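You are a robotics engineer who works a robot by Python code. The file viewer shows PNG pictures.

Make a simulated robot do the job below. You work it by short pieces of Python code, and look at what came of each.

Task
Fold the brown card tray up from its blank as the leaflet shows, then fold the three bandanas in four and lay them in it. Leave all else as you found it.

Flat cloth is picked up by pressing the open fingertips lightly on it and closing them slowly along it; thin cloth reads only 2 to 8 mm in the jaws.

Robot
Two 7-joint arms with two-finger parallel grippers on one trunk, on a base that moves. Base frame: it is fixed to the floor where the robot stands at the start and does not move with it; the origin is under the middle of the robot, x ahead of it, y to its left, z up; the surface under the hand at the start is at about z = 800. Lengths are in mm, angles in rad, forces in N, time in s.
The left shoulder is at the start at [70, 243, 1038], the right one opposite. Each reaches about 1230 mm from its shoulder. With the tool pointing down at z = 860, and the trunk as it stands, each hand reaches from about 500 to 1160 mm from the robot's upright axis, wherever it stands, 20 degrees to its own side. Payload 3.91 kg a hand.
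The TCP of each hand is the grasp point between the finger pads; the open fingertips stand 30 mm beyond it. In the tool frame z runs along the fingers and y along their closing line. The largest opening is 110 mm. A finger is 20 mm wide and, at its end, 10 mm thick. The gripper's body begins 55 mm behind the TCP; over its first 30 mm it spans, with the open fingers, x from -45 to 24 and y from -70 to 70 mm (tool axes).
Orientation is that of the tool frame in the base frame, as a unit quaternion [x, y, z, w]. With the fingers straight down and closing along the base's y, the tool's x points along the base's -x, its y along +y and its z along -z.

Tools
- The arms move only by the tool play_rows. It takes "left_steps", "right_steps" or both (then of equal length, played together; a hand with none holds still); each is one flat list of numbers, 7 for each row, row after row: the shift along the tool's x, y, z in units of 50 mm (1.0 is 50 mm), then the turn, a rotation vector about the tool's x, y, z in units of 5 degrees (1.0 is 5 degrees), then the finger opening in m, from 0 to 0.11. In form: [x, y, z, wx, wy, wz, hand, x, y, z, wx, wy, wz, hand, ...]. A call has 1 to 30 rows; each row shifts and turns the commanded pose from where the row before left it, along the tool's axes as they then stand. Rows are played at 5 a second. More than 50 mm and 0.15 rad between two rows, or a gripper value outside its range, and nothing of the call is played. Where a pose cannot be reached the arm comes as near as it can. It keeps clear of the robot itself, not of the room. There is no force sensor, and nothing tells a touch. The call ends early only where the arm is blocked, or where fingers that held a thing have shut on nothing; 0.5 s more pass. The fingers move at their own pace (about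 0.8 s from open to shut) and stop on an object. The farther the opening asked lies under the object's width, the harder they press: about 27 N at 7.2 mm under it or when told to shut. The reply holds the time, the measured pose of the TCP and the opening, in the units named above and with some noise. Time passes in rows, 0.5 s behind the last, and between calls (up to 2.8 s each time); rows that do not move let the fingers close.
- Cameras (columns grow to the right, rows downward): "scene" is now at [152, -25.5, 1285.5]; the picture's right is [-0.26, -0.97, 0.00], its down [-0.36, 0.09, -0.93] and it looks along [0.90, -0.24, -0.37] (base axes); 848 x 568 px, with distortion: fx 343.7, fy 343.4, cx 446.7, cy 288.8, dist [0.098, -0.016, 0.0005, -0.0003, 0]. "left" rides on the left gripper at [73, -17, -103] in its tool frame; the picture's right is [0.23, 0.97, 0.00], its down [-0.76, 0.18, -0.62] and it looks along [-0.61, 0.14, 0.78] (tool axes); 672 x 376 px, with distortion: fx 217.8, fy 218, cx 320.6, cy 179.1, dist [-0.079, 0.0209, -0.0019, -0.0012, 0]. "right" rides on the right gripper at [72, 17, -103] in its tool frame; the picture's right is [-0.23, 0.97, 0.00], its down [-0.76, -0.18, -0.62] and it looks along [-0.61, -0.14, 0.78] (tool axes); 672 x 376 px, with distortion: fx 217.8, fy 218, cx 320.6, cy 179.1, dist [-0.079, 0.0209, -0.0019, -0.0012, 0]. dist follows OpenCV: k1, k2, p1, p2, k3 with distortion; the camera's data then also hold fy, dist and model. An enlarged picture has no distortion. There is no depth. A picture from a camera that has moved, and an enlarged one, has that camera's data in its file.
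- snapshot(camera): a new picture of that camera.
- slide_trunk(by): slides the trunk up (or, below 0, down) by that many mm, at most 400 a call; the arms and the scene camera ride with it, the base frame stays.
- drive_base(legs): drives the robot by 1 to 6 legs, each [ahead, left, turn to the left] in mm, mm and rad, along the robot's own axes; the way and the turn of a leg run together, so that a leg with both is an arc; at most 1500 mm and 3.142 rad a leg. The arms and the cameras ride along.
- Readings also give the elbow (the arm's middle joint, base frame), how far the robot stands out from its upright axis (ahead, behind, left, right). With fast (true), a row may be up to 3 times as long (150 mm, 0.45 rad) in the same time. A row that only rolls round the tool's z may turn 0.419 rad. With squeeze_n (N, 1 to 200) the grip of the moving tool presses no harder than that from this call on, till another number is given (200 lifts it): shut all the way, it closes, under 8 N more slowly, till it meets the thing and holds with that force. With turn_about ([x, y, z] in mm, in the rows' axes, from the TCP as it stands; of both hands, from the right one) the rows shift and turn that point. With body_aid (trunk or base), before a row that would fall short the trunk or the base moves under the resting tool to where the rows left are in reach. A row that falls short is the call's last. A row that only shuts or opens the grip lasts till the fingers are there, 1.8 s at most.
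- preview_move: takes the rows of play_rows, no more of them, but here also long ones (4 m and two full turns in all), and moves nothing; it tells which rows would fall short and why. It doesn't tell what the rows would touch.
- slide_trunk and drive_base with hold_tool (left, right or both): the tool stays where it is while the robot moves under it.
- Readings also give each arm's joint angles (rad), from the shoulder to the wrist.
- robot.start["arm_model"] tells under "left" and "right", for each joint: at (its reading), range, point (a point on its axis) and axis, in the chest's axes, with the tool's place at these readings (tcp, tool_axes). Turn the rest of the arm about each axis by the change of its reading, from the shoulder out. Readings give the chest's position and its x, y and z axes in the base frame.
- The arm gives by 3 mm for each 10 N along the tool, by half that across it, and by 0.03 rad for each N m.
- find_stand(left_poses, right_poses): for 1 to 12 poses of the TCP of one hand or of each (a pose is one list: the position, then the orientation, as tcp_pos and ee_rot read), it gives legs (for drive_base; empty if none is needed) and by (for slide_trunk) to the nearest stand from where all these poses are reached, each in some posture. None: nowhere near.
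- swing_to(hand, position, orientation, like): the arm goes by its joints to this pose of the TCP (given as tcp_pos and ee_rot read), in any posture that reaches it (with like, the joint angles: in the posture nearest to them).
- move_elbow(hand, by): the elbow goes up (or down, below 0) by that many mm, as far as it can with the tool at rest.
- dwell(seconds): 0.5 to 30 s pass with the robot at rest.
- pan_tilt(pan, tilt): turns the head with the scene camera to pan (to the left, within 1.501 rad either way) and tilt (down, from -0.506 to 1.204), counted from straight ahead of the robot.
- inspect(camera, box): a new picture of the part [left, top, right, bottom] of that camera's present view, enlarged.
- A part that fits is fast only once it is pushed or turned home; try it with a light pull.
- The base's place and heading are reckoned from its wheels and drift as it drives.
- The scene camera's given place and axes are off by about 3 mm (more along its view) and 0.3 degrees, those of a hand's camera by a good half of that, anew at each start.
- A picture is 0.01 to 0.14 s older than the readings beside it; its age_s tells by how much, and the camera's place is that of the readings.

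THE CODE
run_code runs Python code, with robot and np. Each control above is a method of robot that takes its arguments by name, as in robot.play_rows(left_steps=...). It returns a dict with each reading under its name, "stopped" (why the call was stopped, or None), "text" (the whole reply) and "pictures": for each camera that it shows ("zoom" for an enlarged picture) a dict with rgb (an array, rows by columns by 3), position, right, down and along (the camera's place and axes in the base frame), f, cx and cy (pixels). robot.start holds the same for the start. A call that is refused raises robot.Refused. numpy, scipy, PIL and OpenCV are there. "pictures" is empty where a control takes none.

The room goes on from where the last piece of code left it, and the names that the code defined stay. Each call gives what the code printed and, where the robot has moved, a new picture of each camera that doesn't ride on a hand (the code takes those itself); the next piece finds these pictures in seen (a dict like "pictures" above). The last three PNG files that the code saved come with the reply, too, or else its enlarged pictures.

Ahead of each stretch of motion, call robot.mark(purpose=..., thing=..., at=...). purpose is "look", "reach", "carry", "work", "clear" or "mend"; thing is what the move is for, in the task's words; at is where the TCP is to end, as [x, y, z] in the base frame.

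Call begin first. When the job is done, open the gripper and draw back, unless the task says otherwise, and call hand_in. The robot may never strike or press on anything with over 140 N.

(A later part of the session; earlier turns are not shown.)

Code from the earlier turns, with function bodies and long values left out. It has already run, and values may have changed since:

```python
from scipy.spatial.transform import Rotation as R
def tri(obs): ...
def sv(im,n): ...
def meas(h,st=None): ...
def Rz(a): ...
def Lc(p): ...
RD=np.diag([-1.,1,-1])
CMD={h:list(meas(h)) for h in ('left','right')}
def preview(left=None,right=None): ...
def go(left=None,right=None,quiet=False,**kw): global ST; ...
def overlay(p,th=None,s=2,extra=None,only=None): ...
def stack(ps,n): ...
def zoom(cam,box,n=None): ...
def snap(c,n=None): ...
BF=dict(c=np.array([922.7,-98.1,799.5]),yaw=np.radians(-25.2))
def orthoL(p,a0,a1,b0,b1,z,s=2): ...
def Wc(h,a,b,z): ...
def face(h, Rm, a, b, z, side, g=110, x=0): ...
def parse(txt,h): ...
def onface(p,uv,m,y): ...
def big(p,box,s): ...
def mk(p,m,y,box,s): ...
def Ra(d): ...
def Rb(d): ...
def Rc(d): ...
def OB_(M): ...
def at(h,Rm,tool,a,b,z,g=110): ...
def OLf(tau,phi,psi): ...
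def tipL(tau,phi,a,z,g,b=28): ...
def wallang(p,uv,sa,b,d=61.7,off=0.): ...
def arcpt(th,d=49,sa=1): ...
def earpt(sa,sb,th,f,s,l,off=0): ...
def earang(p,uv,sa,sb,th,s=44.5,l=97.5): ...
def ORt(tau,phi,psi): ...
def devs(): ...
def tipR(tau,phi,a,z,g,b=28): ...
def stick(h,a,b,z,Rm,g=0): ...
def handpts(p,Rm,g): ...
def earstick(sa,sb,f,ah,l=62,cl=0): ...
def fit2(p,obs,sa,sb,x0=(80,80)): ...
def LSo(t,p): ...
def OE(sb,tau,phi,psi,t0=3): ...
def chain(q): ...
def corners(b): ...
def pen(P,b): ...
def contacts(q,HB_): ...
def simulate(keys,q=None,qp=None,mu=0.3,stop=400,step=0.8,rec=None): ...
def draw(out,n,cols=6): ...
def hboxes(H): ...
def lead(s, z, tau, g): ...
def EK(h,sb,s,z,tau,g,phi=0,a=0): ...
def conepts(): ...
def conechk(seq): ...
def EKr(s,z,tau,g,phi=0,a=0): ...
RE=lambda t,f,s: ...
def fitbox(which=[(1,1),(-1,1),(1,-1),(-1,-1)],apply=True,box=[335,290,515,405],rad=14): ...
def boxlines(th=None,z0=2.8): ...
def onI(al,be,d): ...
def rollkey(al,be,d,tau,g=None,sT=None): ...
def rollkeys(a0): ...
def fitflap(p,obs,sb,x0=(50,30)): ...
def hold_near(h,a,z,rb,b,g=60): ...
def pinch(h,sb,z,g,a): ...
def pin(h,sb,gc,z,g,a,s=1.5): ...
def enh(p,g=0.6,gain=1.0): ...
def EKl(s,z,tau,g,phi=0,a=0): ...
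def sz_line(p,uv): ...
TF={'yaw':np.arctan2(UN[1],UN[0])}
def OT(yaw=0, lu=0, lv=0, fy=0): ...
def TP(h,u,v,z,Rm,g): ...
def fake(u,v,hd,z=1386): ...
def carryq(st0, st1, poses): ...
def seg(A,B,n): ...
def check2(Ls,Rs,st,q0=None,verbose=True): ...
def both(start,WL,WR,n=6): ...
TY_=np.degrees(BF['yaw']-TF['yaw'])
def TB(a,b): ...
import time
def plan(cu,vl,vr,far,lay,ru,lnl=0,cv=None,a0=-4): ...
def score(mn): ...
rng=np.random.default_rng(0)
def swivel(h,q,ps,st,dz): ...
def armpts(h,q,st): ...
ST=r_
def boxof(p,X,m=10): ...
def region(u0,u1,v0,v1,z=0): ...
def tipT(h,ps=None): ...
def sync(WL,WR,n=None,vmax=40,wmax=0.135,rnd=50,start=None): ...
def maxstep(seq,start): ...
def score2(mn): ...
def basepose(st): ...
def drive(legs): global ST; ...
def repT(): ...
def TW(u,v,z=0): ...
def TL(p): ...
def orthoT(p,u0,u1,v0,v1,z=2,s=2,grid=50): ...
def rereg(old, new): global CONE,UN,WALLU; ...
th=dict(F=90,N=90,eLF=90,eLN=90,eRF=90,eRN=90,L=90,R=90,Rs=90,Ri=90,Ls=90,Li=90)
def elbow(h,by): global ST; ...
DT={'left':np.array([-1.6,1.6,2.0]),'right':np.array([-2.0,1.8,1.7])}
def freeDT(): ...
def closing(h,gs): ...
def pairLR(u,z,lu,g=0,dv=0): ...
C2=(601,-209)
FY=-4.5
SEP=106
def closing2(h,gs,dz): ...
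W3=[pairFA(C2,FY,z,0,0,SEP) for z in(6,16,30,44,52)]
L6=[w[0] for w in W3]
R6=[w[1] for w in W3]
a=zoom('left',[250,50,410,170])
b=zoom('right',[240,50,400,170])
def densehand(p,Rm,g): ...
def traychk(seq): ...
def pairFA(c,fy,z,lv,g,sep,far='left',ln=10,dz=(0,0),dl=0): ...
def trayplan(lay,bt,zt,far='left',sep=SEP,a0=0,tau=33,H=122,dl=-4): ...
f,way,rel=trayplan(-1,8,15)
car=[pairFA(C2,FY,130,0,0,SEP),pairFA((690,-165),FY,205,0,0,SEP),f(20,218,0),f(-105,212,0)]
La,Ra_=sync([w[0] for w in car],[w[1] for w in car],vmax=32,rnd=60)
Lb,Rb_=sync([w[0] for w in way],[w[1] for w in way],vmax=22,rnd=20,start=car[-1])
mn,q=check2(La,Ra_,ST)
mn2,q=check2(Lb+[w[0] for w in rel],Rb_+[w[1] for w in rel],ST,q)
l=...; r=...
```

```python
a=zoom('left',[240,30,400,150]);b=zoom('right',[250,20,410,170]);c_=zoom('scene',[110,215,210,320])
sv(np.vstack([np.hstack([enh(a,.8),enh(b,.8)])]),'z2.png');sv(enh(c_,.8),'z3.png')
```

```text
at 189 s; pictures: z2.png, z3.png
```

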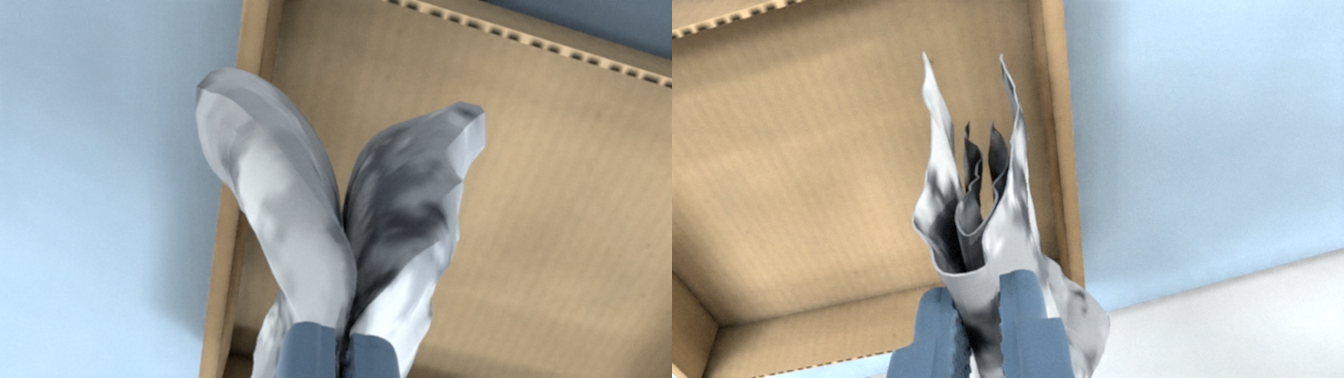

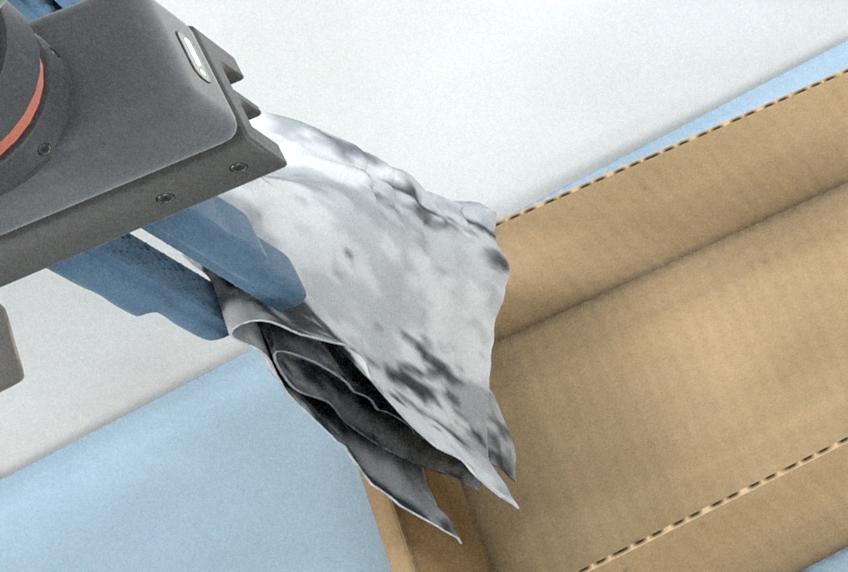

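```python
for n,u1,u2 in [('outer R',(253,52),(519,507)),('outer L',(330,54),(461,542)),('inner R',(296,120),(515,480)),('inner L',(320,123),(478,488)),('inner top',(300,236),(278,355)),('outer top',(283,275),(238,328))]:
    X,e=tri([(b,u1),(c_,u2)]);print(n,Lc(X),e)
X,e=tri([(a,(475,105)),(c_,(492,208))]);print('far R',Lc(X),e)
X,e=tri([(a,(207,78)),(b,(435,320))]);print('far L',Lc(X),e)
print([Lc(meas(h)[0]+meas(h)[1]@[0,0,30]) for h in CMD])
```

```text
outer R [-76.4  91.9  85.5] [0.7, 0.7]
outer L [-61.9 121.9  66.6] [0.6, 0.6]
inner R [-33.4 100.1  55.1] [0.6, 0.6]
inner L [-31.2 112.   58.6] [0.1, 0.1]
inner top [-66.2 104.7 196.8] [0.6, 0.6]
outer top [-75.6 101.8 223.3] [1.2, 1.2]
far R [83.9 61.8 87.6] [2.8, 2.8]
far L [ 74.3 154.4 103.3] [1.3, 1.3]
[array([ 52.7, 105.1, 212.6]), array([-50.6, 104. , 211.7])]
at 189 s; pictures: none, as the robot has not moved
```

```python
def tp_(b,z,lean,dl,g=0,lay=-1,far='left',sep=None,a0=0): return pairFA(TB(a0,-lay*b),TY_,z,lay*lean,g,sep or SEP,far,dl=dl)
way=[tp_(150,236,11,-4),tp_(196,218,20,-4),tp_(192,172,22,-4),tp_(140,160,24,-3),tp_(85,128,27,-1),tp_(40,75,30,1),tp_(-10,16,32,2)]
Lb,Rb_=sync([w[0] for w in way],[w[1] for w in way],vmax=26,rnd=25)
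rel=[tp_(-11,20,32,2,14),tp_(-11,20,32,2,22),tp_(-16,28,32,2,26),tp_(-23,46,28,1,30),tp_(-28,76,21,0,36)]
mn2,q=check2(Lb+[w[0] for w in rel],Rb_+[w[1] for w in rel],ST)
print(traychk(Lb+[w[0] for w in rel]),traychk(Rb_+[w[1] for w in rel]))
print([Lc(p[0]+p[1]@[0,0,30]).round()[1:].tolist() for p in Rb_])
preview(Lb,Rb_)
```

```text
23 rows {'-err': (0, 18), 'wall': (28, 3), 'leafl': (178, 17), 'cone': (250, 20), 'liml%': (44, (20, 6)), 'elbl%': (109, 17), 'leafr': (120, 13), 'limr%': (18, (4, 2)), 'elbr%': (125, 5), 'hands': (19, 12), 'arms': (37, 2), 'armhand': (33, 3)}
[150. 159. 157. 148. 130. 108.  94.  87.  81.  77.  65.  52.  41.  35.  21.   5.   2.   0.   1.   1.   3.  18.  35.] [149. 158. 156. 147. 129. 107.  93.  87.  81.  78.  70.  57.  47.  42.  27.  17.  15.   9.  11.  11.  11.  21.  42.]
[[114.0, 217.0], [139.0, 228.0], [163.0, 228.0], [185.0, 217.0], [191.0, 197.0], [186.0, 176.0], [168.0, 166.0], [145.0, 160.0], [124.0, 150.0], [103.0, 138.0], [83.0, 125.0], [67.0, 108.0], [51.0, 89.0], [35.0, 71.0], [20.0, 52.0], [4.0, 34.0], [-7.0, 21.0], [-13.0, 14.0]]
every row is in reach
at 189 s; pictures: scene
```

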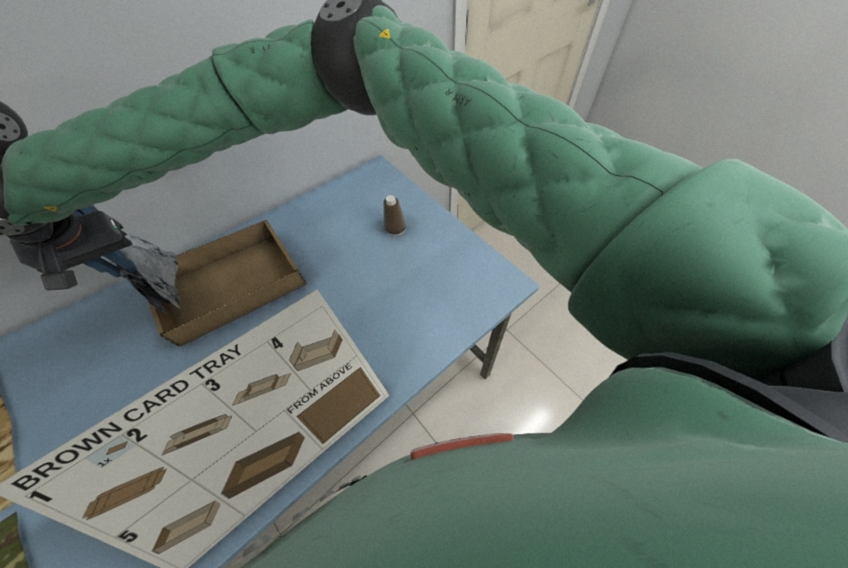

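```python
def real(h,seq): return [(p[0]+Rz(TF['yaw'])@DT[h],p[1],p[2]) for p in seq]
DT['left']=np.array([-1.7,2.1,2.2]);DT['right']=np.array([-2.6,2.0,1.5])
for tau in(26,29,32):
    for dl in(-2,-1,0):
        for zt in(16,):
            p=tp_(-12,zt,tau,dl);print(tau,dl,zt,traychk(real('left',[p[0]])),traychk(real('right',[p[1]])))
```

```text
26 -2 16 [11.] [4.]
26 -1 16 [9.] [6.]
26 0 16 [8.] [8.]
29 -2 16 [10.] [3.]
29 -1 16 [8.] [5.]
29 0 16 [7.] [7.]
32 -2 16 [9.] [2.]
32 -1 16 [7.] [4.]
32 0 16 [6.] [6.]
at 189 s; pictures: none, as the robot has not moved
```

```python
way=[tp_(150,236,11,-4),tp_(196,218,20,-4),tp_(192,172,22,-4),tp_(140,160,24,-3),tp_(85,128,26,-1),tp_(40,75,28,0),tp_(-12,17,30,0)]
Lb,Rb_=sync([w[0] for w in way],[w[1] for w in way],vmax=26,rnd=25)
mn2,q=check2(Lb,Rb_,ST);print(traychk(real('left',Lb[-5:])),traychk(real('right',Rb_[-5:])))
robot.mark(purpose='carry',thing='the grey bandana into the tray',at=list(map(float,Lb[-1][0])))
go(Lb[:11],Rb_[:11],quiet=True);repT()
a=zoom('left',[150,10,450,190]);b=zoom('right',[220,0,520,190]);c_=zoom('scene',[100,200,290,360])
sv(np.hstack([enh(a,.8),enh(b,.8)]),'z2.png');sv(enh(c_,.8),'z3.png')
```

```text
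18 rows {'-err': (0, 1), 'wall': (28, 4), 'leafl': (181, 17), 'cone': (261, 17), 'liml%': (47, (10, 6)), 'elbl%': (113, 17), 'leafr': (117, 13), 'limr%': (18, (4, 2)), 'elbr%': (125, 5), 'hands': (21, 0), 'arms': (37, 2), 'armhand': (33, 3)}
[38. 28. 12.  8.  7.] [38. 28. 12.  8.  7.]
left tip [992.4 237.2 127.1] dev [-2.3  1.   2.9] rot [-0.2 -0.5 -0.1] gap 2.6 q [1.54, 0.74, -2.03, 1.43, 1.48, -1.54, -2.11] elb [753. 512. 563.]
right tip [887.7 249.4 126.4] dev [-2.4  1.4  1.3] rot [-0.1 -0.1 -0.1] gap 11.4 q [1.33, -0.03, -1.78, 1.38, -1.81, 0.84, -1.9] elb [ 558. -245.  455.]
t 191.9 chest [ 97.2 151.6 590. ]
at 193 s; pictures: scene, z2.png, z3.png
```

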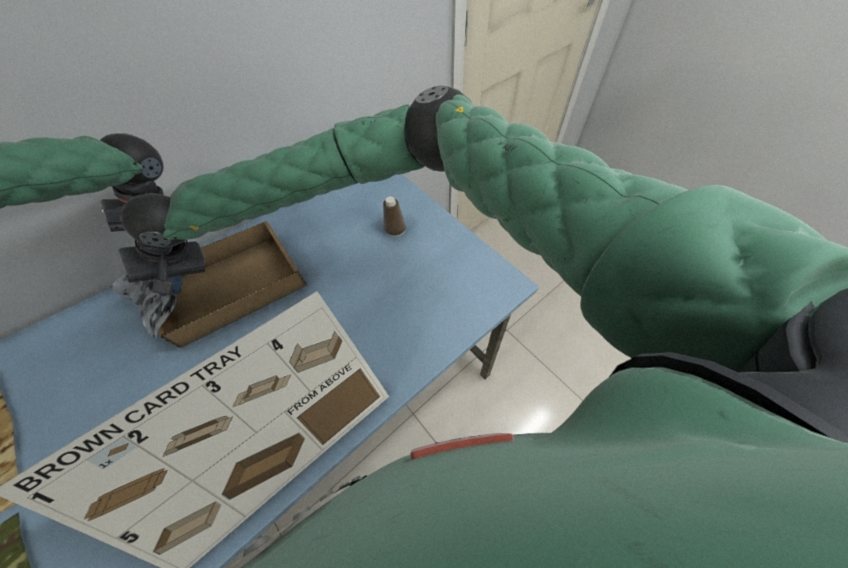

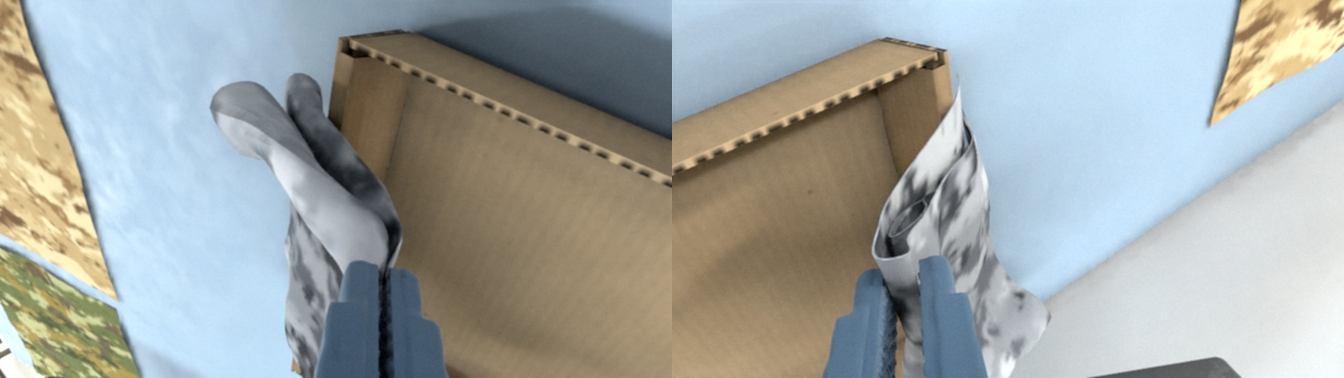

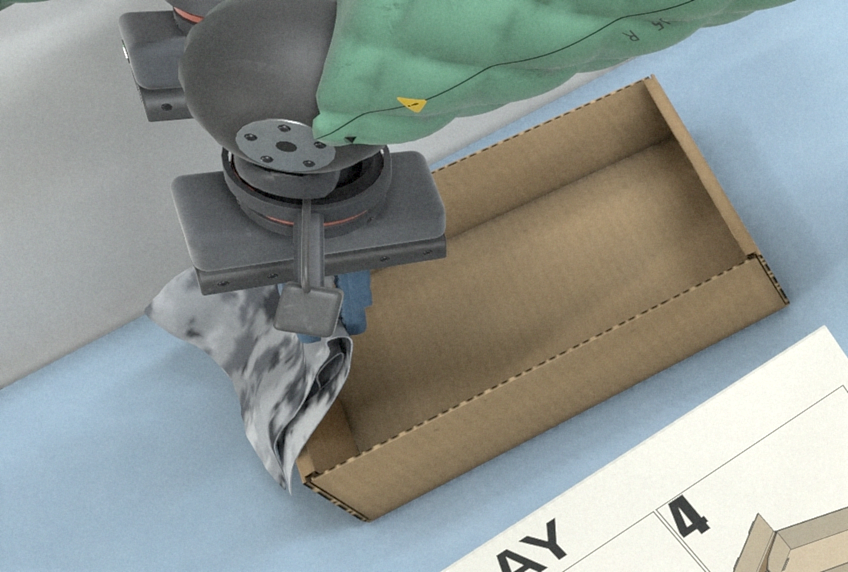

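```python
go(Lb[11:],Rb_[11:],quiet=True);repT()
a=zoom('left',[100,10,400,190]);b=zoom('right',[270,0,570,190]);c_=zoom('scene',[120,215,310,360])
sv(np.hstack([enh(a,.8),enh(b,.8)]),'z2.png');sv(enh(c_,.8),'z3.png')
```

```text
left tip [982.6 140.4  17.8] dev [-1.5  1.4  3.1] rot [-0.3 -0.4  0. ] gap 2.6 q [1.41, 0.5, -2.06, 1.19, 1.51, -1.51, -2.06] elb [768. 385. 489.]
right tip [876.3 151.9  16.5] dev [-3.3  1.3  1. ] rot [-0.  -0.1 -0.2] gap 11.4 q [1.2, 0.11, -1.79, 1.35, -1.76, 0.7, -2.12] elb [ 510. -309.  383.]
t 194.7 chest [ 96.3 151.3 586.4]
at 195 s; pictures: scene, z2.png, z3.png
```

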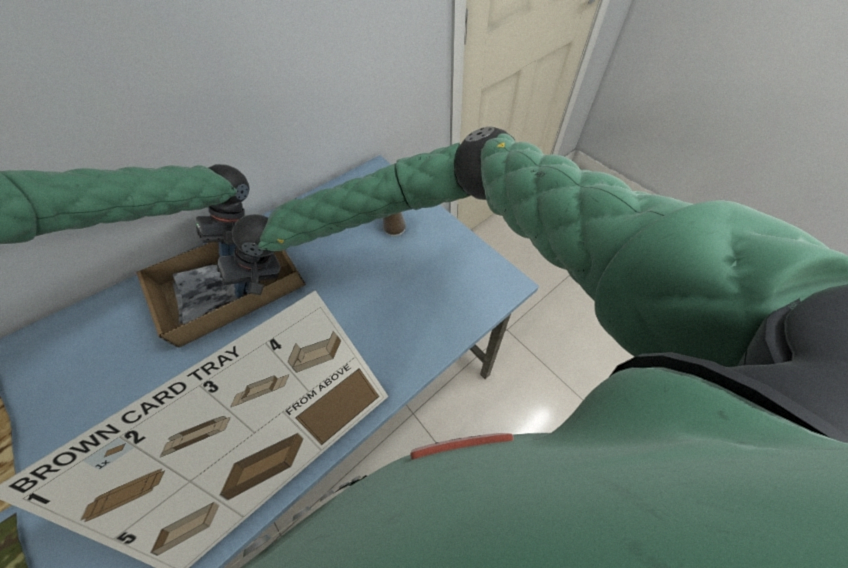

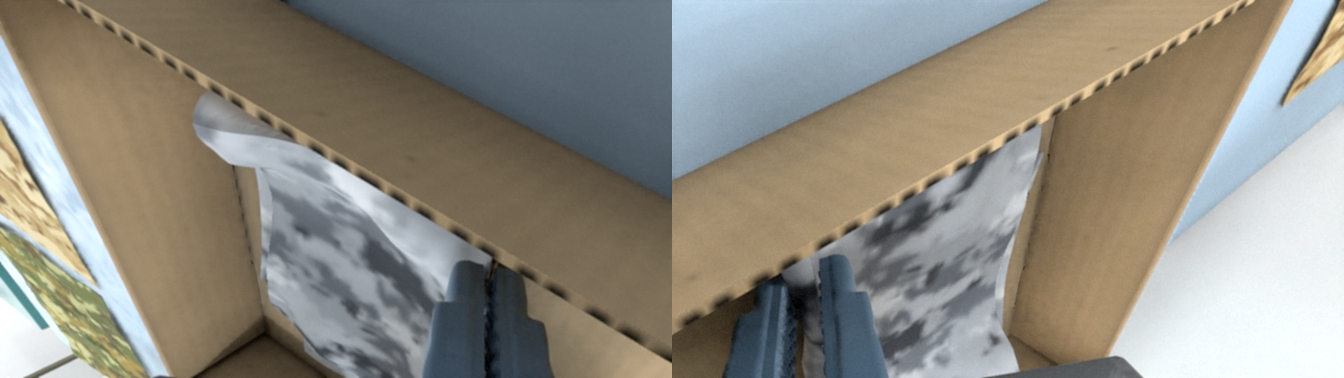

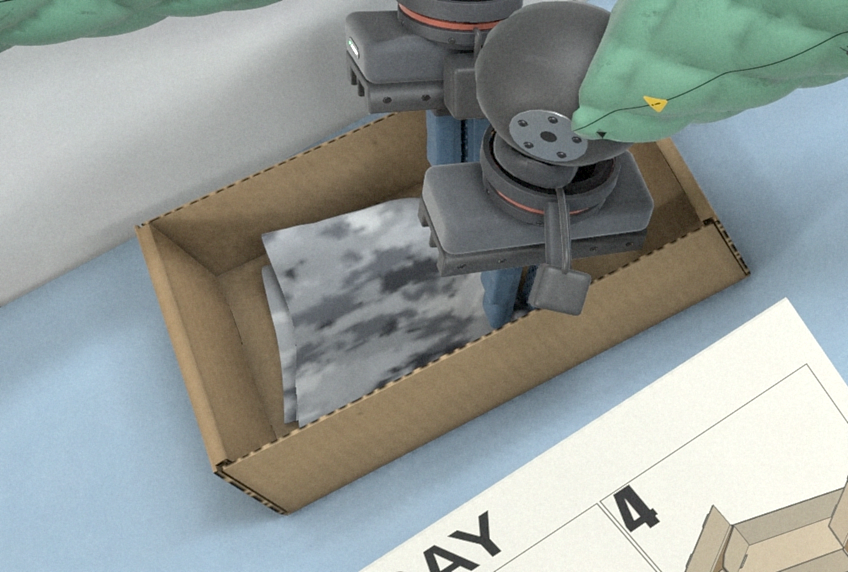

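```python
a=zoom('left',[170,110,290,195]);b=zoom('right',[380,40,480,190]);c_=zoom('scene',[160,255,250,335])
sv(np.hstack([enh(a,.8),enh(b,.8)]),'z2.png');sv(enh(c_,.8),'z3.png')
l=snap('left')
im,_,_=orthoL(c_,-120,120,-60,160,6,3);im2,_,_=orthoL(l,-120,120,-60,160,6,3)
sv(np.hstack([im,im2]),'t.png')
```

```text
at 195 s; pictures: z2.png, z3.png, t.png
```

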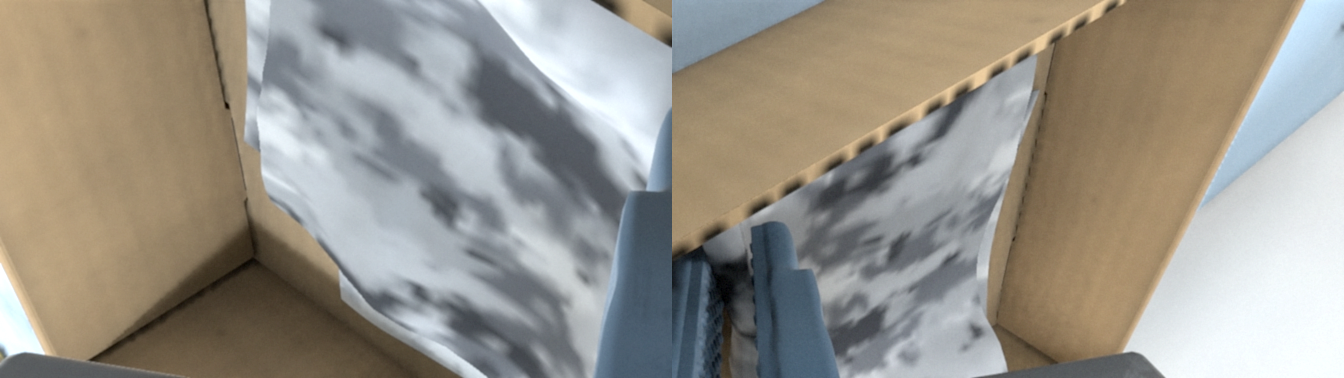

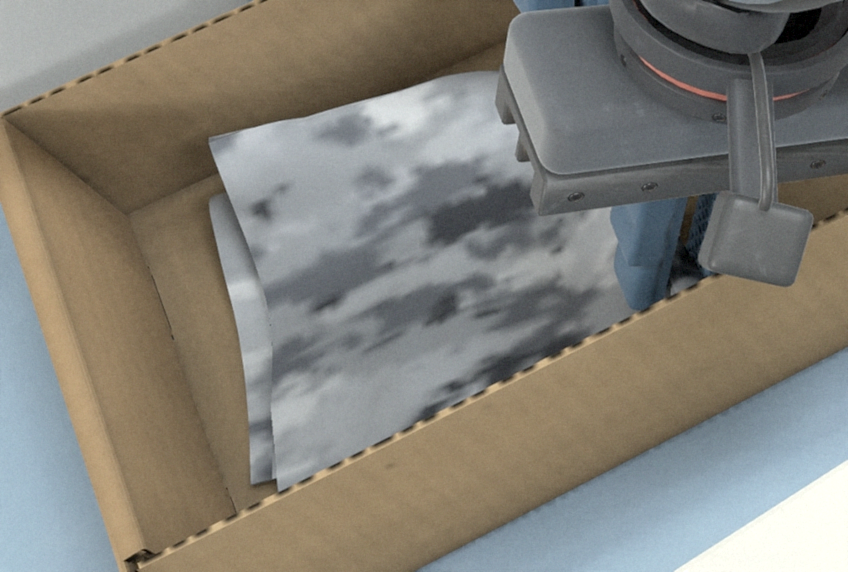

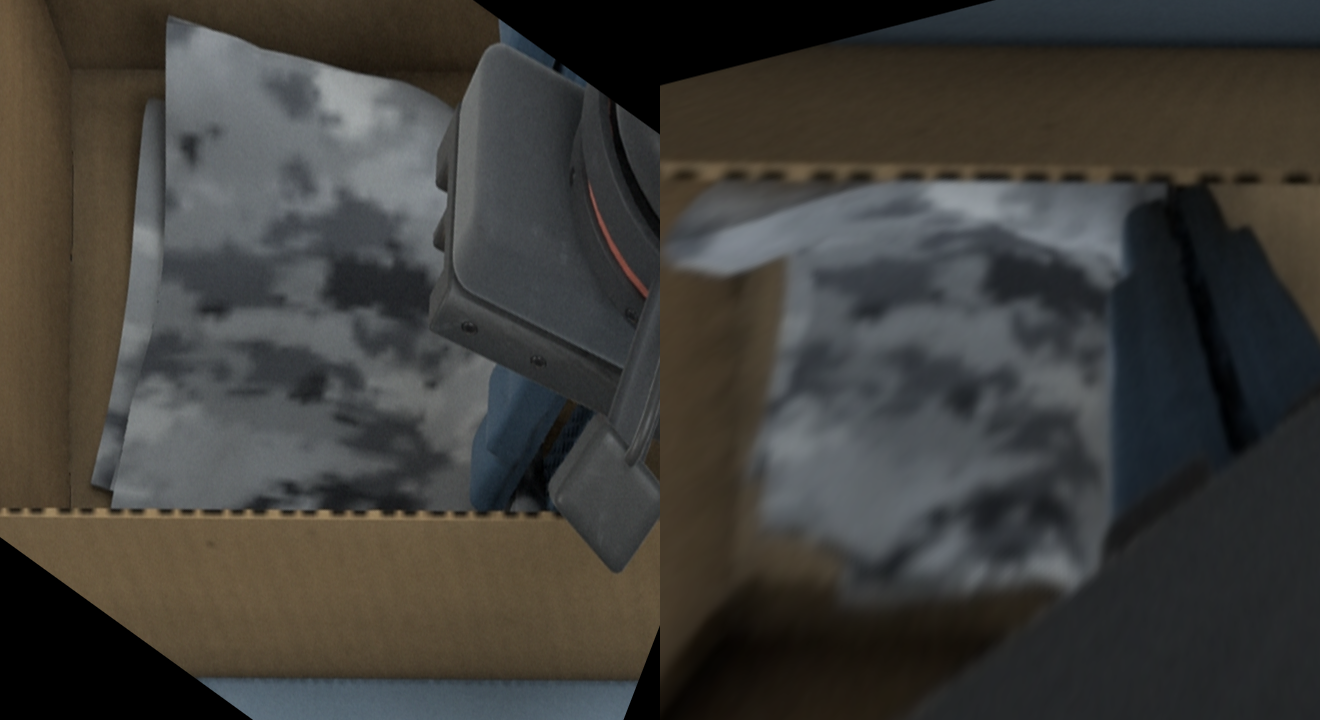

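```python
rel=[tp_(-13,21,30,0,14),tp_(-13,21,30,0,24),tp_(-18,29,30,0,28),tp_(-25,48,26,0,32),tp_(-28,80,19,-1,38,sep=112),tp_(-20,115,12,-3,44,sep=122),tp_(0,145,5,-4,48,sep=130)]
Lr=[w[0] for w in rel];Rr=[w[1] for w in rel]
mn2,q=check2(Lr,Rr,ST);print(traychk(real('left',Lr)),traychk(real('right',Rr)),maxstep(Lr,CMD['left']))
if mn2['wall']>20:
    robot.mark(purpose='clear',thing='the grey bandana',at=list(map(float,Lr[-1][0])))
    go(Lr,Rr,quiet=True);repT()
    a=zoom('left',[200,10,460,190]);b=zoom('right',[210,0,470,190]);c_=zoom('scene',[130,225,300,350])
    sv(np.hstack([enh(a,.8),enh(b,.8)]),'z2.png');sv(enh(c_,.8),'z3.png')
    sv(np.hstack([orthoL(p,-120,120,-80,160,7,2.5)[0] for p in(c_,a,b)]),'t.png')
```

```text
7 rows {'-err': (0, 6), 'wall': (32, 6), 'leafl': (183, 0), 'cone': (260, 2), 'liml%': (48, (2, 6)), 'elbl%': (114, 0), 'leafr': (127, 0), 'limr%': (39, (6, 2)), 'elbr%': (132, 0), 'hands': (21, 3), 'arms': (57, 0), 'armhand': (49, 2)}
[ 7.  7.  9. 26. 35. 52. 81.] [ 8.  8.  9. 26. 35. 52. 80.] (np.float64(38.79126363880377), 0.12705592171094302)
left tip [996.  151.4 146.6] dev [-1.3  1.7  3.8] rot [-0.1 -0.2 -0.2] gap 47.5 q [1.52, 0.77, -1.9, 1.46, 1.6, -1.33, -2.17] elb [749. 522. 553.]
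right tip [865.4 165.8 144.9] dev [-3.4  2.   1.4] rot [-0.1  0.1 -0.3] gap 48.3 q [1.48, -0.01, -1.88, 1.49, -1.89, 1.1, -1.79] elb [ 566. -265.  523.]
t 196.7 chest [ 95.6 156.9 584.7]
at 197 s; pictures: scene, z2.png, z3.png, t.png
```

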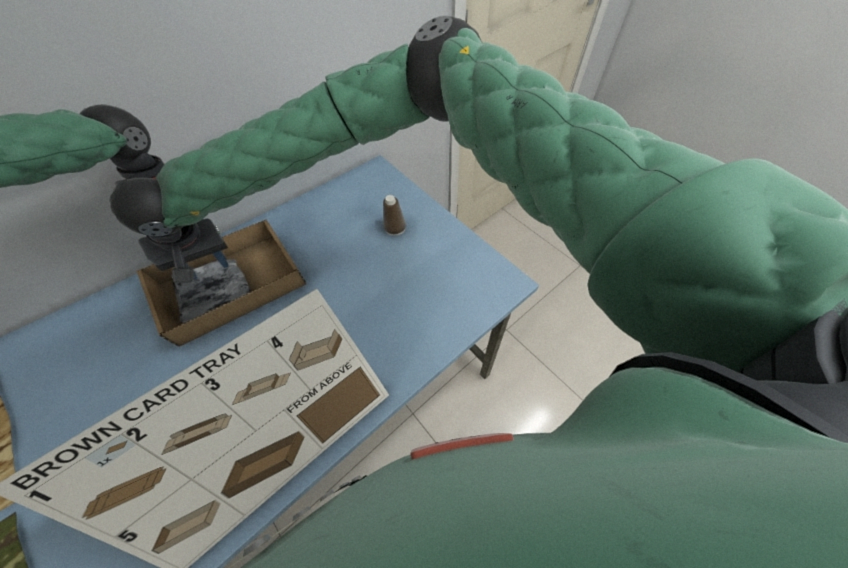

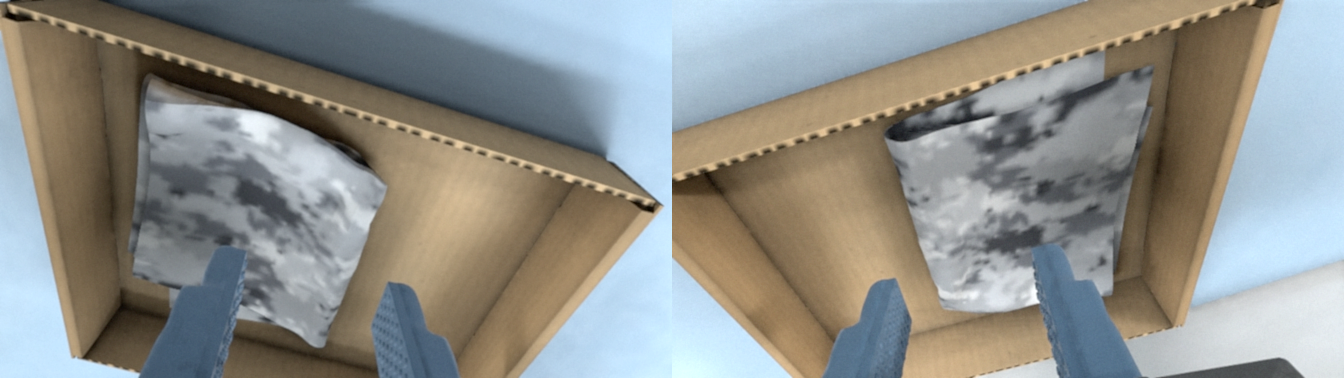

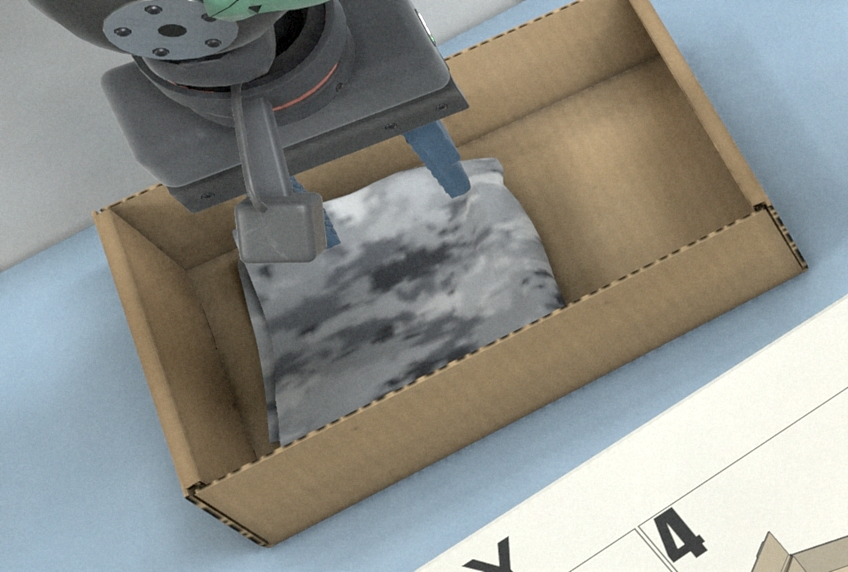

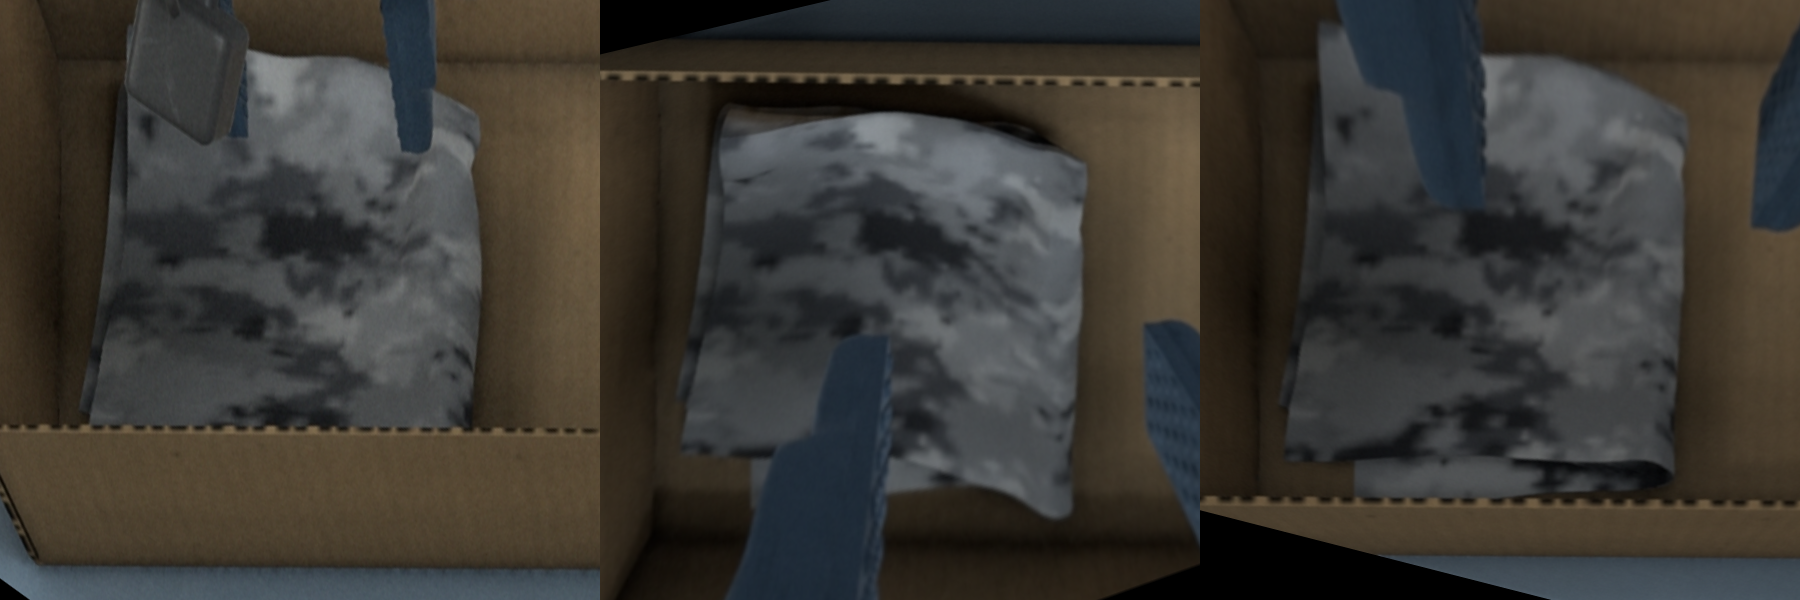

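```python
for n,u1,u2 in [('far top corner',(147,103),(440,294)),('near top corner',(132,275),(481,67)),('inner corner',(129,249),(479,106)),('fold near',(322,347),(214,136)),('fold far',(387,186),(272,304))]:
    X,e=tri([(a,u1),(b,u2)]);print(n,Lc(X),e)
a2=zoom('left',[240,30,370,130]);b2=zoom('right',[280,10,410,100])
sv(np.hstack([enh(a2,.8),enh(b2,.8)]),'z2.png')
```

```text
far top corner [74.3 98.1 39.8] [0.7, 0.7]
near top corner [-62.1 128.    4.9] [0.8, 0.8]
inner corner [-40.5 129.8   3.4] [0.3, 0.3]
fold near [-74.9 -26.5  19.2] [0.2, 0.2]
fold far [ 58.8 -31.7  18.5] [1.2, 1.2]
at 197 s; pictures: z2.png
```

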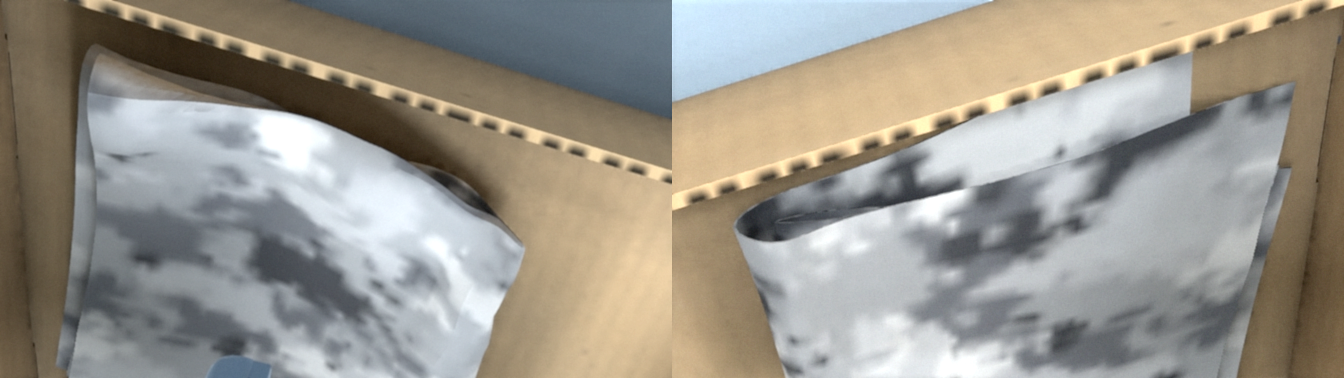

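```python
def LRp(u,vl,vr,z,lu,g,lnr=8,lnl=0,fy=0,du=0): return TP('left',u+du,vl,z,OT(-90+fy,lu,lnl),g),TP('right',u-du,vr,z,OT(-90+fy,lu,lnr),g)
def keys(cu,vl,vr,d1,ru,far,lay,zt,dv=0):
    K=[LRp(cu,vl,vr,110,0,54),LRp(cu,vl,vr,0,0,54),LRp(ru-d1*150,vl+dv,vr+dv,150,0,0),LRp(ru,vl+dv,vr+dv,11,d1*36,0),LRp(ru+d1*30,vl+dv,vr+dv,80,d1*15,40)]
    c=(ru-d1*45,(vl+vr)/2+dv)
    K+=[pairFA(c,0,70,0,64,170,far),pairFA(c,0,0,0,64,106,far),pairFA(c,0,190,0,0,106,far),pairFA((880,560),0,215,0,0,106,far)]
    T=[tp_(b,z,l_,dl,0,lay,far,106) for b,z,l_,dl in((196,218,20 if lay>0 else 5,-4),(192,172,22 if lay>0 else 8,-4),(85,128,22,-1),(-12,zt,30,0))]
    return K,T
def evalk(st,K,q0,s0):
    Ls,Rs=both((s0['left'],s0['right']),[K[0][0]],[K[0][1]],4);_,q=check2(Ls,Rs,st,q0,verbose=False)
    Ls,Rs=both(K[0],[k[0] for k in K[1:]],[k[1] for k in K[1:]],2)
    return check2(Ls,Rs,st,q,verbose=False)
def score3(mn):
    return min(mn['leafl'],mn['leafr'],mn['arms']+15,mn['armhand']+15,mn['liml%']*3+10,mn['limr%']*3+10,mn['elbl%']-20,mn['elbr%']-20)+mn['-err']*0.3
res=[];t0=time.time()
while time.time()-t0<55:
    stand=(rng.uniform(50,170),rng.uniform(300,650),rng.uniform(-15,28),1386);far=str(rng.choice(['left','right']));dz=int(rng.choice([0,80]))
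    st=fake(*stand);K,T=keys(567,903,642,1,646,far,1,35)
    s0=carryq(ST,st,{h:CMD[h] for h in CMD})
    q0={'right':swivel('right',ST['right_joint angles'],CMD['right'],ST,dz)} if dz else None
    mn,_=evalk(st,K+T,q0,s0);res.append((round(score3(mn)),np.round(stand).tolist(),far,dz,{k:round(float(v)) for k,v in mn.items()}))
res.sort(key=lambda r:-r[0]);print(len(res))
for r_ in res[:10]:print(r_)
```

```text
291
(43, [83.0, 381.0, 7.0, 1386.0], 'right', 80, {'-err': 0, 'wall': 23, 'leafl': 102, 'cone': 229, 'liml%': 12, 'elbl%': 110, 'leafr': 50, 'limr%': 11, 'elbr%': 107, 'hands': 23, 'arms': 34, 'armhand': 31})
(39, [142.0, 310.0, 12.0, 1386.0], 'right', 80, {'-err': 0, 'wall': 23, 'leafl': 119, 'cone': 229, 'liml%': 10, 'elbl%': 137, 'leafr': 60, 'limr%': 10, 'elbr%': 124, 'hands': 23, 'arms': 56, 'armhand': 52})
(33, [144.0, 333.0, 11.0, 1386.0], 'right', 80, {'-err': 0, 'wall': 23, 'leafl': 122, 'cone': 229, 'liml%': 8, 'elbl%': 133, 'leafr': 64, 'limr%': 9, 'elbr%': 130, 'hands': 23, 'arms': 53, 'armhand': 51})
(29, [107.0, 318.0, 15.0, 1386.0], 'right', 80, {'-err': 0, 'wall': 23, 'leafl': 87, 'cone': 229, 'liml%': 10, 'elbl%': 121, 'leafr': 60, 'limr%': 6, 'elbr%': 124, 'hands': 23, 'arms': 51, 'armhand': 49})
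(26, [65.0, 413.0, -1.0, 1386.0], 'right', 80, {'-err': 0, 'wall': 23, 'leafl': 122, 'cone': 229, 'liml%': 7, 'elbl%': 110, 'leafr': 39, 'limr%': 7, 'elbr%': 84, 'hands': 23, 'arms': 20, 'armhand': 11})
(24, [119.0, 332.0, 16.0, 1386.0], 'right', 80, {'-err': 0, 'wall': 23, 'leafl': 92, 'cone': 229, 'liml%': 6, 'elbl%': 121, 'leafr': 66, 'limr%': 5, 'elbr%': 129, 'hands': 23, 'arms': 51, 'armhand': 49})
(23, [56.0, 367.0, 11.0, 1386.0], 'right', 80, {'-err': 0, 'wall': 23, 'leafl': 74, 'cone': 229, 'liml%': 4, 'elbl%': 99, 'leafr': 49, 'limr%': 9, 'elbr%': 101, 'hands': 23, 'arms': 33, 'armhand': 28})
(22, [114.0, 338.0, 4.0, 1386.0], 'right', 80, {'-err': 0, 'wall': 23, 'leafl': 131, 'cone': 229, 'liml%': 7, 'elbl%': 134, 'leafr': 45, 'limr%': 4, 'elbr%': 110, 'hands': 23, 'arms': 44, 'armhand': 42})
(22, [145.0, 320.0, 5.0, 1386.0], 'right', 80, {'-err': 0, 'wall': 23, 'leafl': 142, 'cone': 229, 'liml%': 5, 'elbl%': 143, 'leafr': 52, 'limr%': 4, 'elbr%': 119, 'hands': 23, 'arms': 53, 'armhand': 51})
(21, [168.0, 357.0, 15.0, 1386.0], 'right', 80, {'-err': 0, 'wall': 23, 'leafl': 124, 'cone': 229, 'liml%': 4, 'elbl%': 129, 'leafr': 80, 'limr%': 4, 'elbr%': 144, 'hands': 23, 'arms': 54, 'armhand': 50})
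at 197 s; pictures: none, as the robot has not moved
```

```python
for stand in [(110,350,9),(125,335,10),(95,375,8),(130,360,8)]:
    st=fake(*stand);s0=carryq(ST,st,{h:CMD[h] for h in CMD})
    q0={'right':swivel('right',ST['right_joint angles'],CMD['right'],ST,90)}
    K,T=keys(567,903,642,1,646,'right',1,35);mn,q=evalk(st,K+T,q0,s0)
    print(stand,'green',round(score3(mn)),{k:round(float(v)) for k,v in mn.items()})
    for far in('left','right'):
        K2,T2=keys(890,885,622,-1,720,far,-1,45,dv=-20)
        mn,_=evalk(st,K2+T2,q,{'left':T[-1][0],'right':T[-1][1]})
        print('    tan',far,round(score3(mn)),{k:round(float(v)) for k,v in mn.items()})
```

```text
(110, 350, 9) green 21 {'-err': 0, 'wall': 23, 'leafl': 112, 'cone': 229, 'liml%': 10, 'elbl%': 123, 'leafr': 61, 'limr%': 4, 'elbr%': 118, 'hands': 23, 'arms': 46, 'armhand': 43}
    tan left -558 {'-err': -1805, 'wall': 23, 'leafl': 184, 'cone': 273, 'liml%': 0, 'elbl%': 3, 'leafr': 65, 'limr%': 0, 'elbr%': 107, 'hands': 21, 'arms': 16, 'armhand': 16}
    tan right 23 {'-err': 0, 'wall': 22, 'leafl': 97, 'cone': 272, 'liml%': 7, 'elbl%': 99, 'leafr': 65, 'limr%': 4, 'elbr%': 96, 'hands': 23, 'arms': 41, 'armhand': 20}
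(125, 335, 10) green 19 {'-err': 0, 'wall': 23, 'leafl': 116, 'cone': 229, 'liml%': 10, 'elbl%': 129, 'leafr': 63, 'limr%': 3, 'elbr%': 123, 'hands': 23, 'arms': 51, 'armhand': 48}
    tan left -113 {'-err': -321, 'wall': 23, 'leafl': 32, 'cone': 273, 'liml%': 0, 'elbl%': 3, 'leafr': 66, 'limr%': 0, 'elbr%': 110, 'hands': 21, 'arms': 24, 'armhand': 20}
    tan right 27 {'-err': 0, 'wall': 22, 'leafl': 108, 'cone': 272, 'liml%': 9, 'elbl%': 106, 'leafr': 66, 'limr%': 6, 'elbr%': 98, 'hands': 23, 'arms': 46, 'armhand': 27}
(95, 375, 8) green 22 {'-err': 0, 'wall': 23, 'leafl': 108, 'cone': 229, 'liml%': 10, 'elbl%': 114, 'leafr': 59, 'limr%': 4, 'elbr%': 112, 'hands': 23, 'arms': 39, 'armhand': 35}
    tan left -563 {'-err': -1821, 'wall': 23, 'leafl': 147, 'cone': 273, 'liml%': 0, 'elbl%': 3, 'leafr': 65, 'limr%': 0, 'elbr%': 107, 'hands': 21, 'arms': 19, 'armhand': 16}
    tan right 18 {'-err': 0, 'wall': 22, 'leafl': 83, 'cone': 272, 'liml%': 3, 'elbl%': 88, 'leafr': 65, 'limr%': 3, 'elbr%': 97, 'hands': 23, 'arms': 34, 'armhand': 13}
(130, 360, 8) green 21 {'-err': 0, 'wall': 23, 'leafl': 127, 'cone': 229, 'liml%': 5, 'elbl%': 128, 'leafr': 65, 'limr%': 4, 'elbr%': 123, 'hands': 23, 'arms': 48, 'armhand': 45}
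    tan left -99 {'-err': -311, 'wall': 23, 'leafl': 62, 'cone': 273, 'liml%': 0, 'elbl%': 14, 'leafr': 68, 'limr%': 0, 'elbr%': 114, 'hands': 21, 'arms': 28, 'armhand': 29}
    tan right 27 {'-err': 0, 'wall': 22, 'leafl': 113, 'cone': 272, 'liml%': 9, 'elbl%': 104, 'leafr': 68, 'limr%': 6, 'elbr%': 103, 'hands': 23, 'arms': 42, 'armhand': 22}
at 197 s; pictures: none, as the robot has not moved
```

```python
for stn in[(81,200,-14),(84,252,-6),(100,305,1.5),(116,358,9)]:
    st=fake(*stn);s0=carryq(ST,st,{h:CMD[h] for h in CMD});mn,_=check2([s0['left']],[s0['right']],st,verbose=False);print({k:round(float(mn[k])) for k in('wall','leafl','leafr','cone')},tipT('left',s0['left']),tipT('right',s0['right']))
robot.mark(purpose='reach',thing='the green bandana',at=list(map(float,s0['left'][0])))
drive([[-20,98,0.28],[36,102,0.267]])
robot.mark(purpose='look',thing='the green bandana',at=list(map(float,meas('left')[0])))
ST=robot.pan_tilt(pan=0.2,tilt=0.92)
s=snap('scene')
sv(orthoT(s,330,1180,-200,1100,2,1.0),'t.png')
```

```text
{'wall': 39, 'leafl': 258, 'leafr': 148, 'cone': 511} [992.  318.7 154.3] [862.9 314.5 153.6]
{'wall': 56, 'leafl': 299, 'leafr': 128, 'cone': 662} [969.6 496.3 154.3] [842.4 474.2 153.6]
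{'wall': 76, 'leafl': 360, 'leafr': 151, 'cone': 807} [946.1 662.8 154.3] [822.9 624.3 153.6]
{'wall': 112, 'leafl': 427, 'leafr': 196, 'cone': 947} [908.2 823.2 154.3] [791.  768.9 153.6]
None [116.5 359.3] 9.540729797568785
left tip [900.7 836.  142.9] dev [ 2.5 -3.6  0.1] rot [-0.1  0.  -0.2] gap 47.5 q [1.52, 0.77, -1.9, 1.46, 1.6, -1.33, -2.17] elb [ 493. 1021.  553.]
right tip [782.  779.5 142.3] dev [ 0.4 -4.5 -1.2] rot [-0.4  0.1 -0.2] gap 48.3 q [1.48, -0.01, -1.88, 1.5, -1.89, 1.11, -1.78] elb [750. 255. 524.]
t 199.7 chest [134.1 369.2 584.7]
at 201 s; pictures: scene, t.png
```

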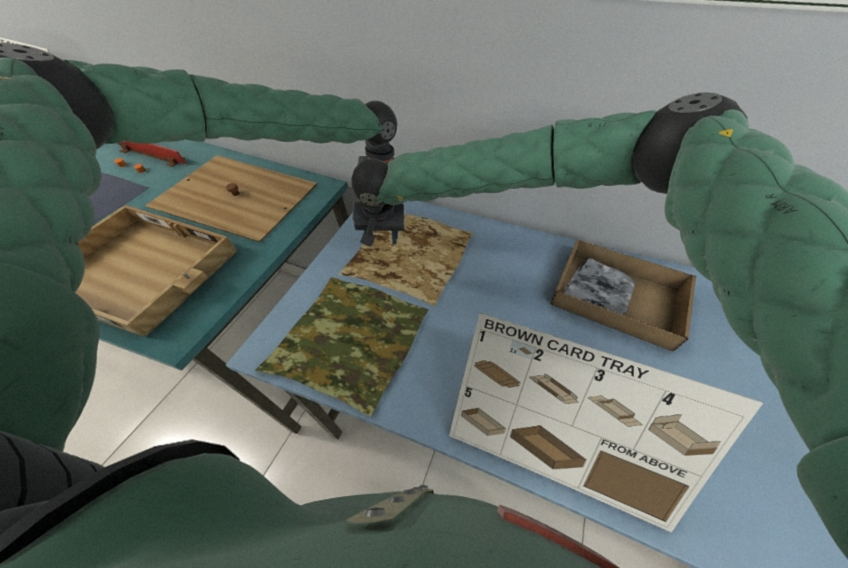

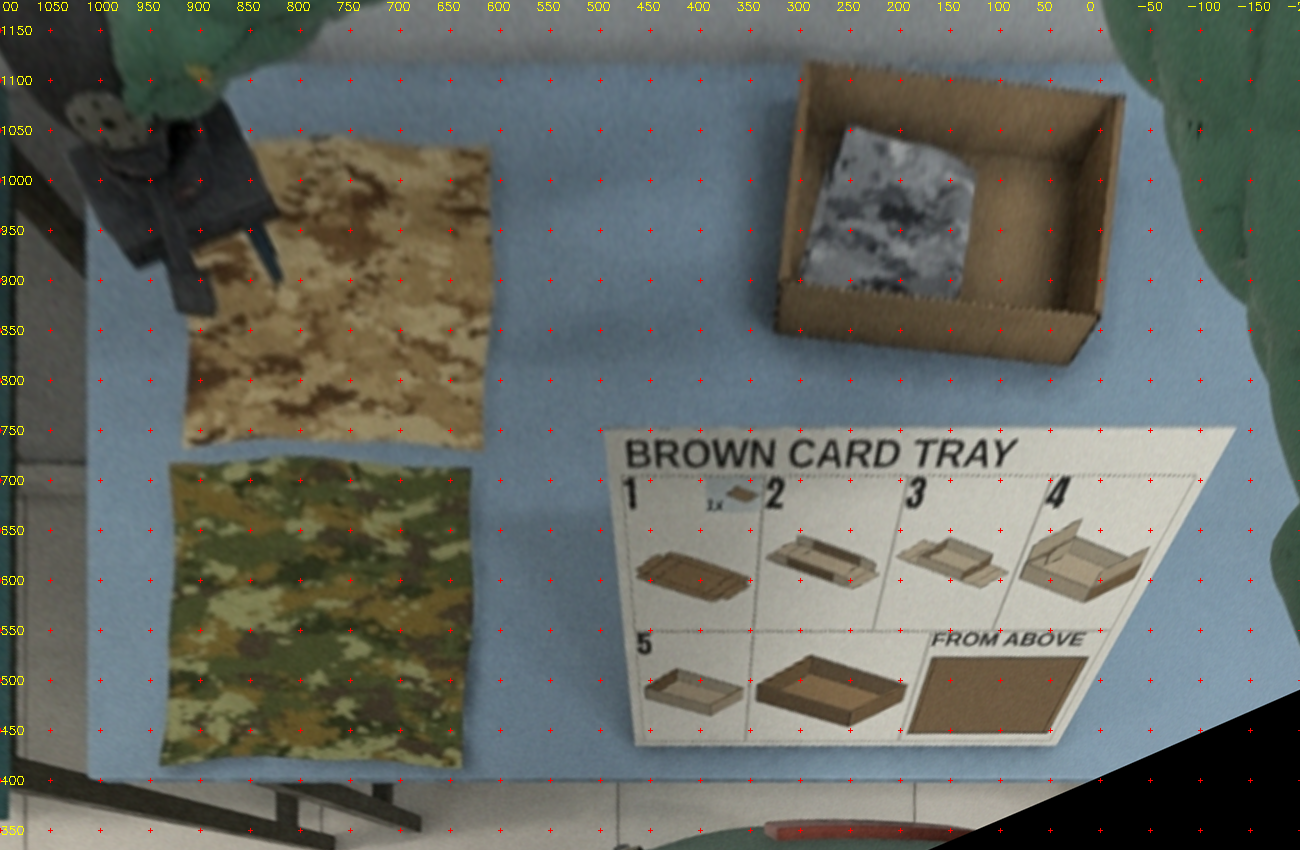

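```python
rereg([(720,924),(715,621),(737,910),(733,611),(1036,600),(815,23),(435,40)],[(717,931),(712,629),(732,917),(729,618),(1032,609),(815,32),(435,45)])
TC=TL(BF['c']);TY_=np.degrees(BF['yaw']-TF['yaw'])
repT();freeDT()
Zt=zoom('scene',[535,225,715,360]);sv(overlay(Zt,th,1.3,only=['F','N','pR','pL']),'o.png')
Z=zoom('scene',boxof(s,region(400,730,610,945)))
sv(orthoT(Z,380,760,580,980,2,2.5),'t.png')
```

```text
turn 0.30 mean shift [-0.5  7.9] res [1.8 0.7 0.5 1.  0.9 1.2 0.8]
left tip [903.5 824.7 145. ] dev [ 0.9 -6.8  2.2] rot [ 0.1 -0.1 -0.2] gap 47.5 q [1.52, 0.77, -1.9, 1.46, 1.6, -1.33, -2.17] elb [ 499. 1015.  553.]
right tip [784.4 768.7 144.2] dev [-1.2 -7.8  0.7] rot [-0.2 -0.1 -0.2] gap 48.3 q [1.48, -0.01, -1.88, 1.49, -1.89, 1.11, -1.79] elb [750. 248. 524.]
t 201.0 chest [133.1 359.8 584.8]
at 201 s; pictures: o.png, t.png
```

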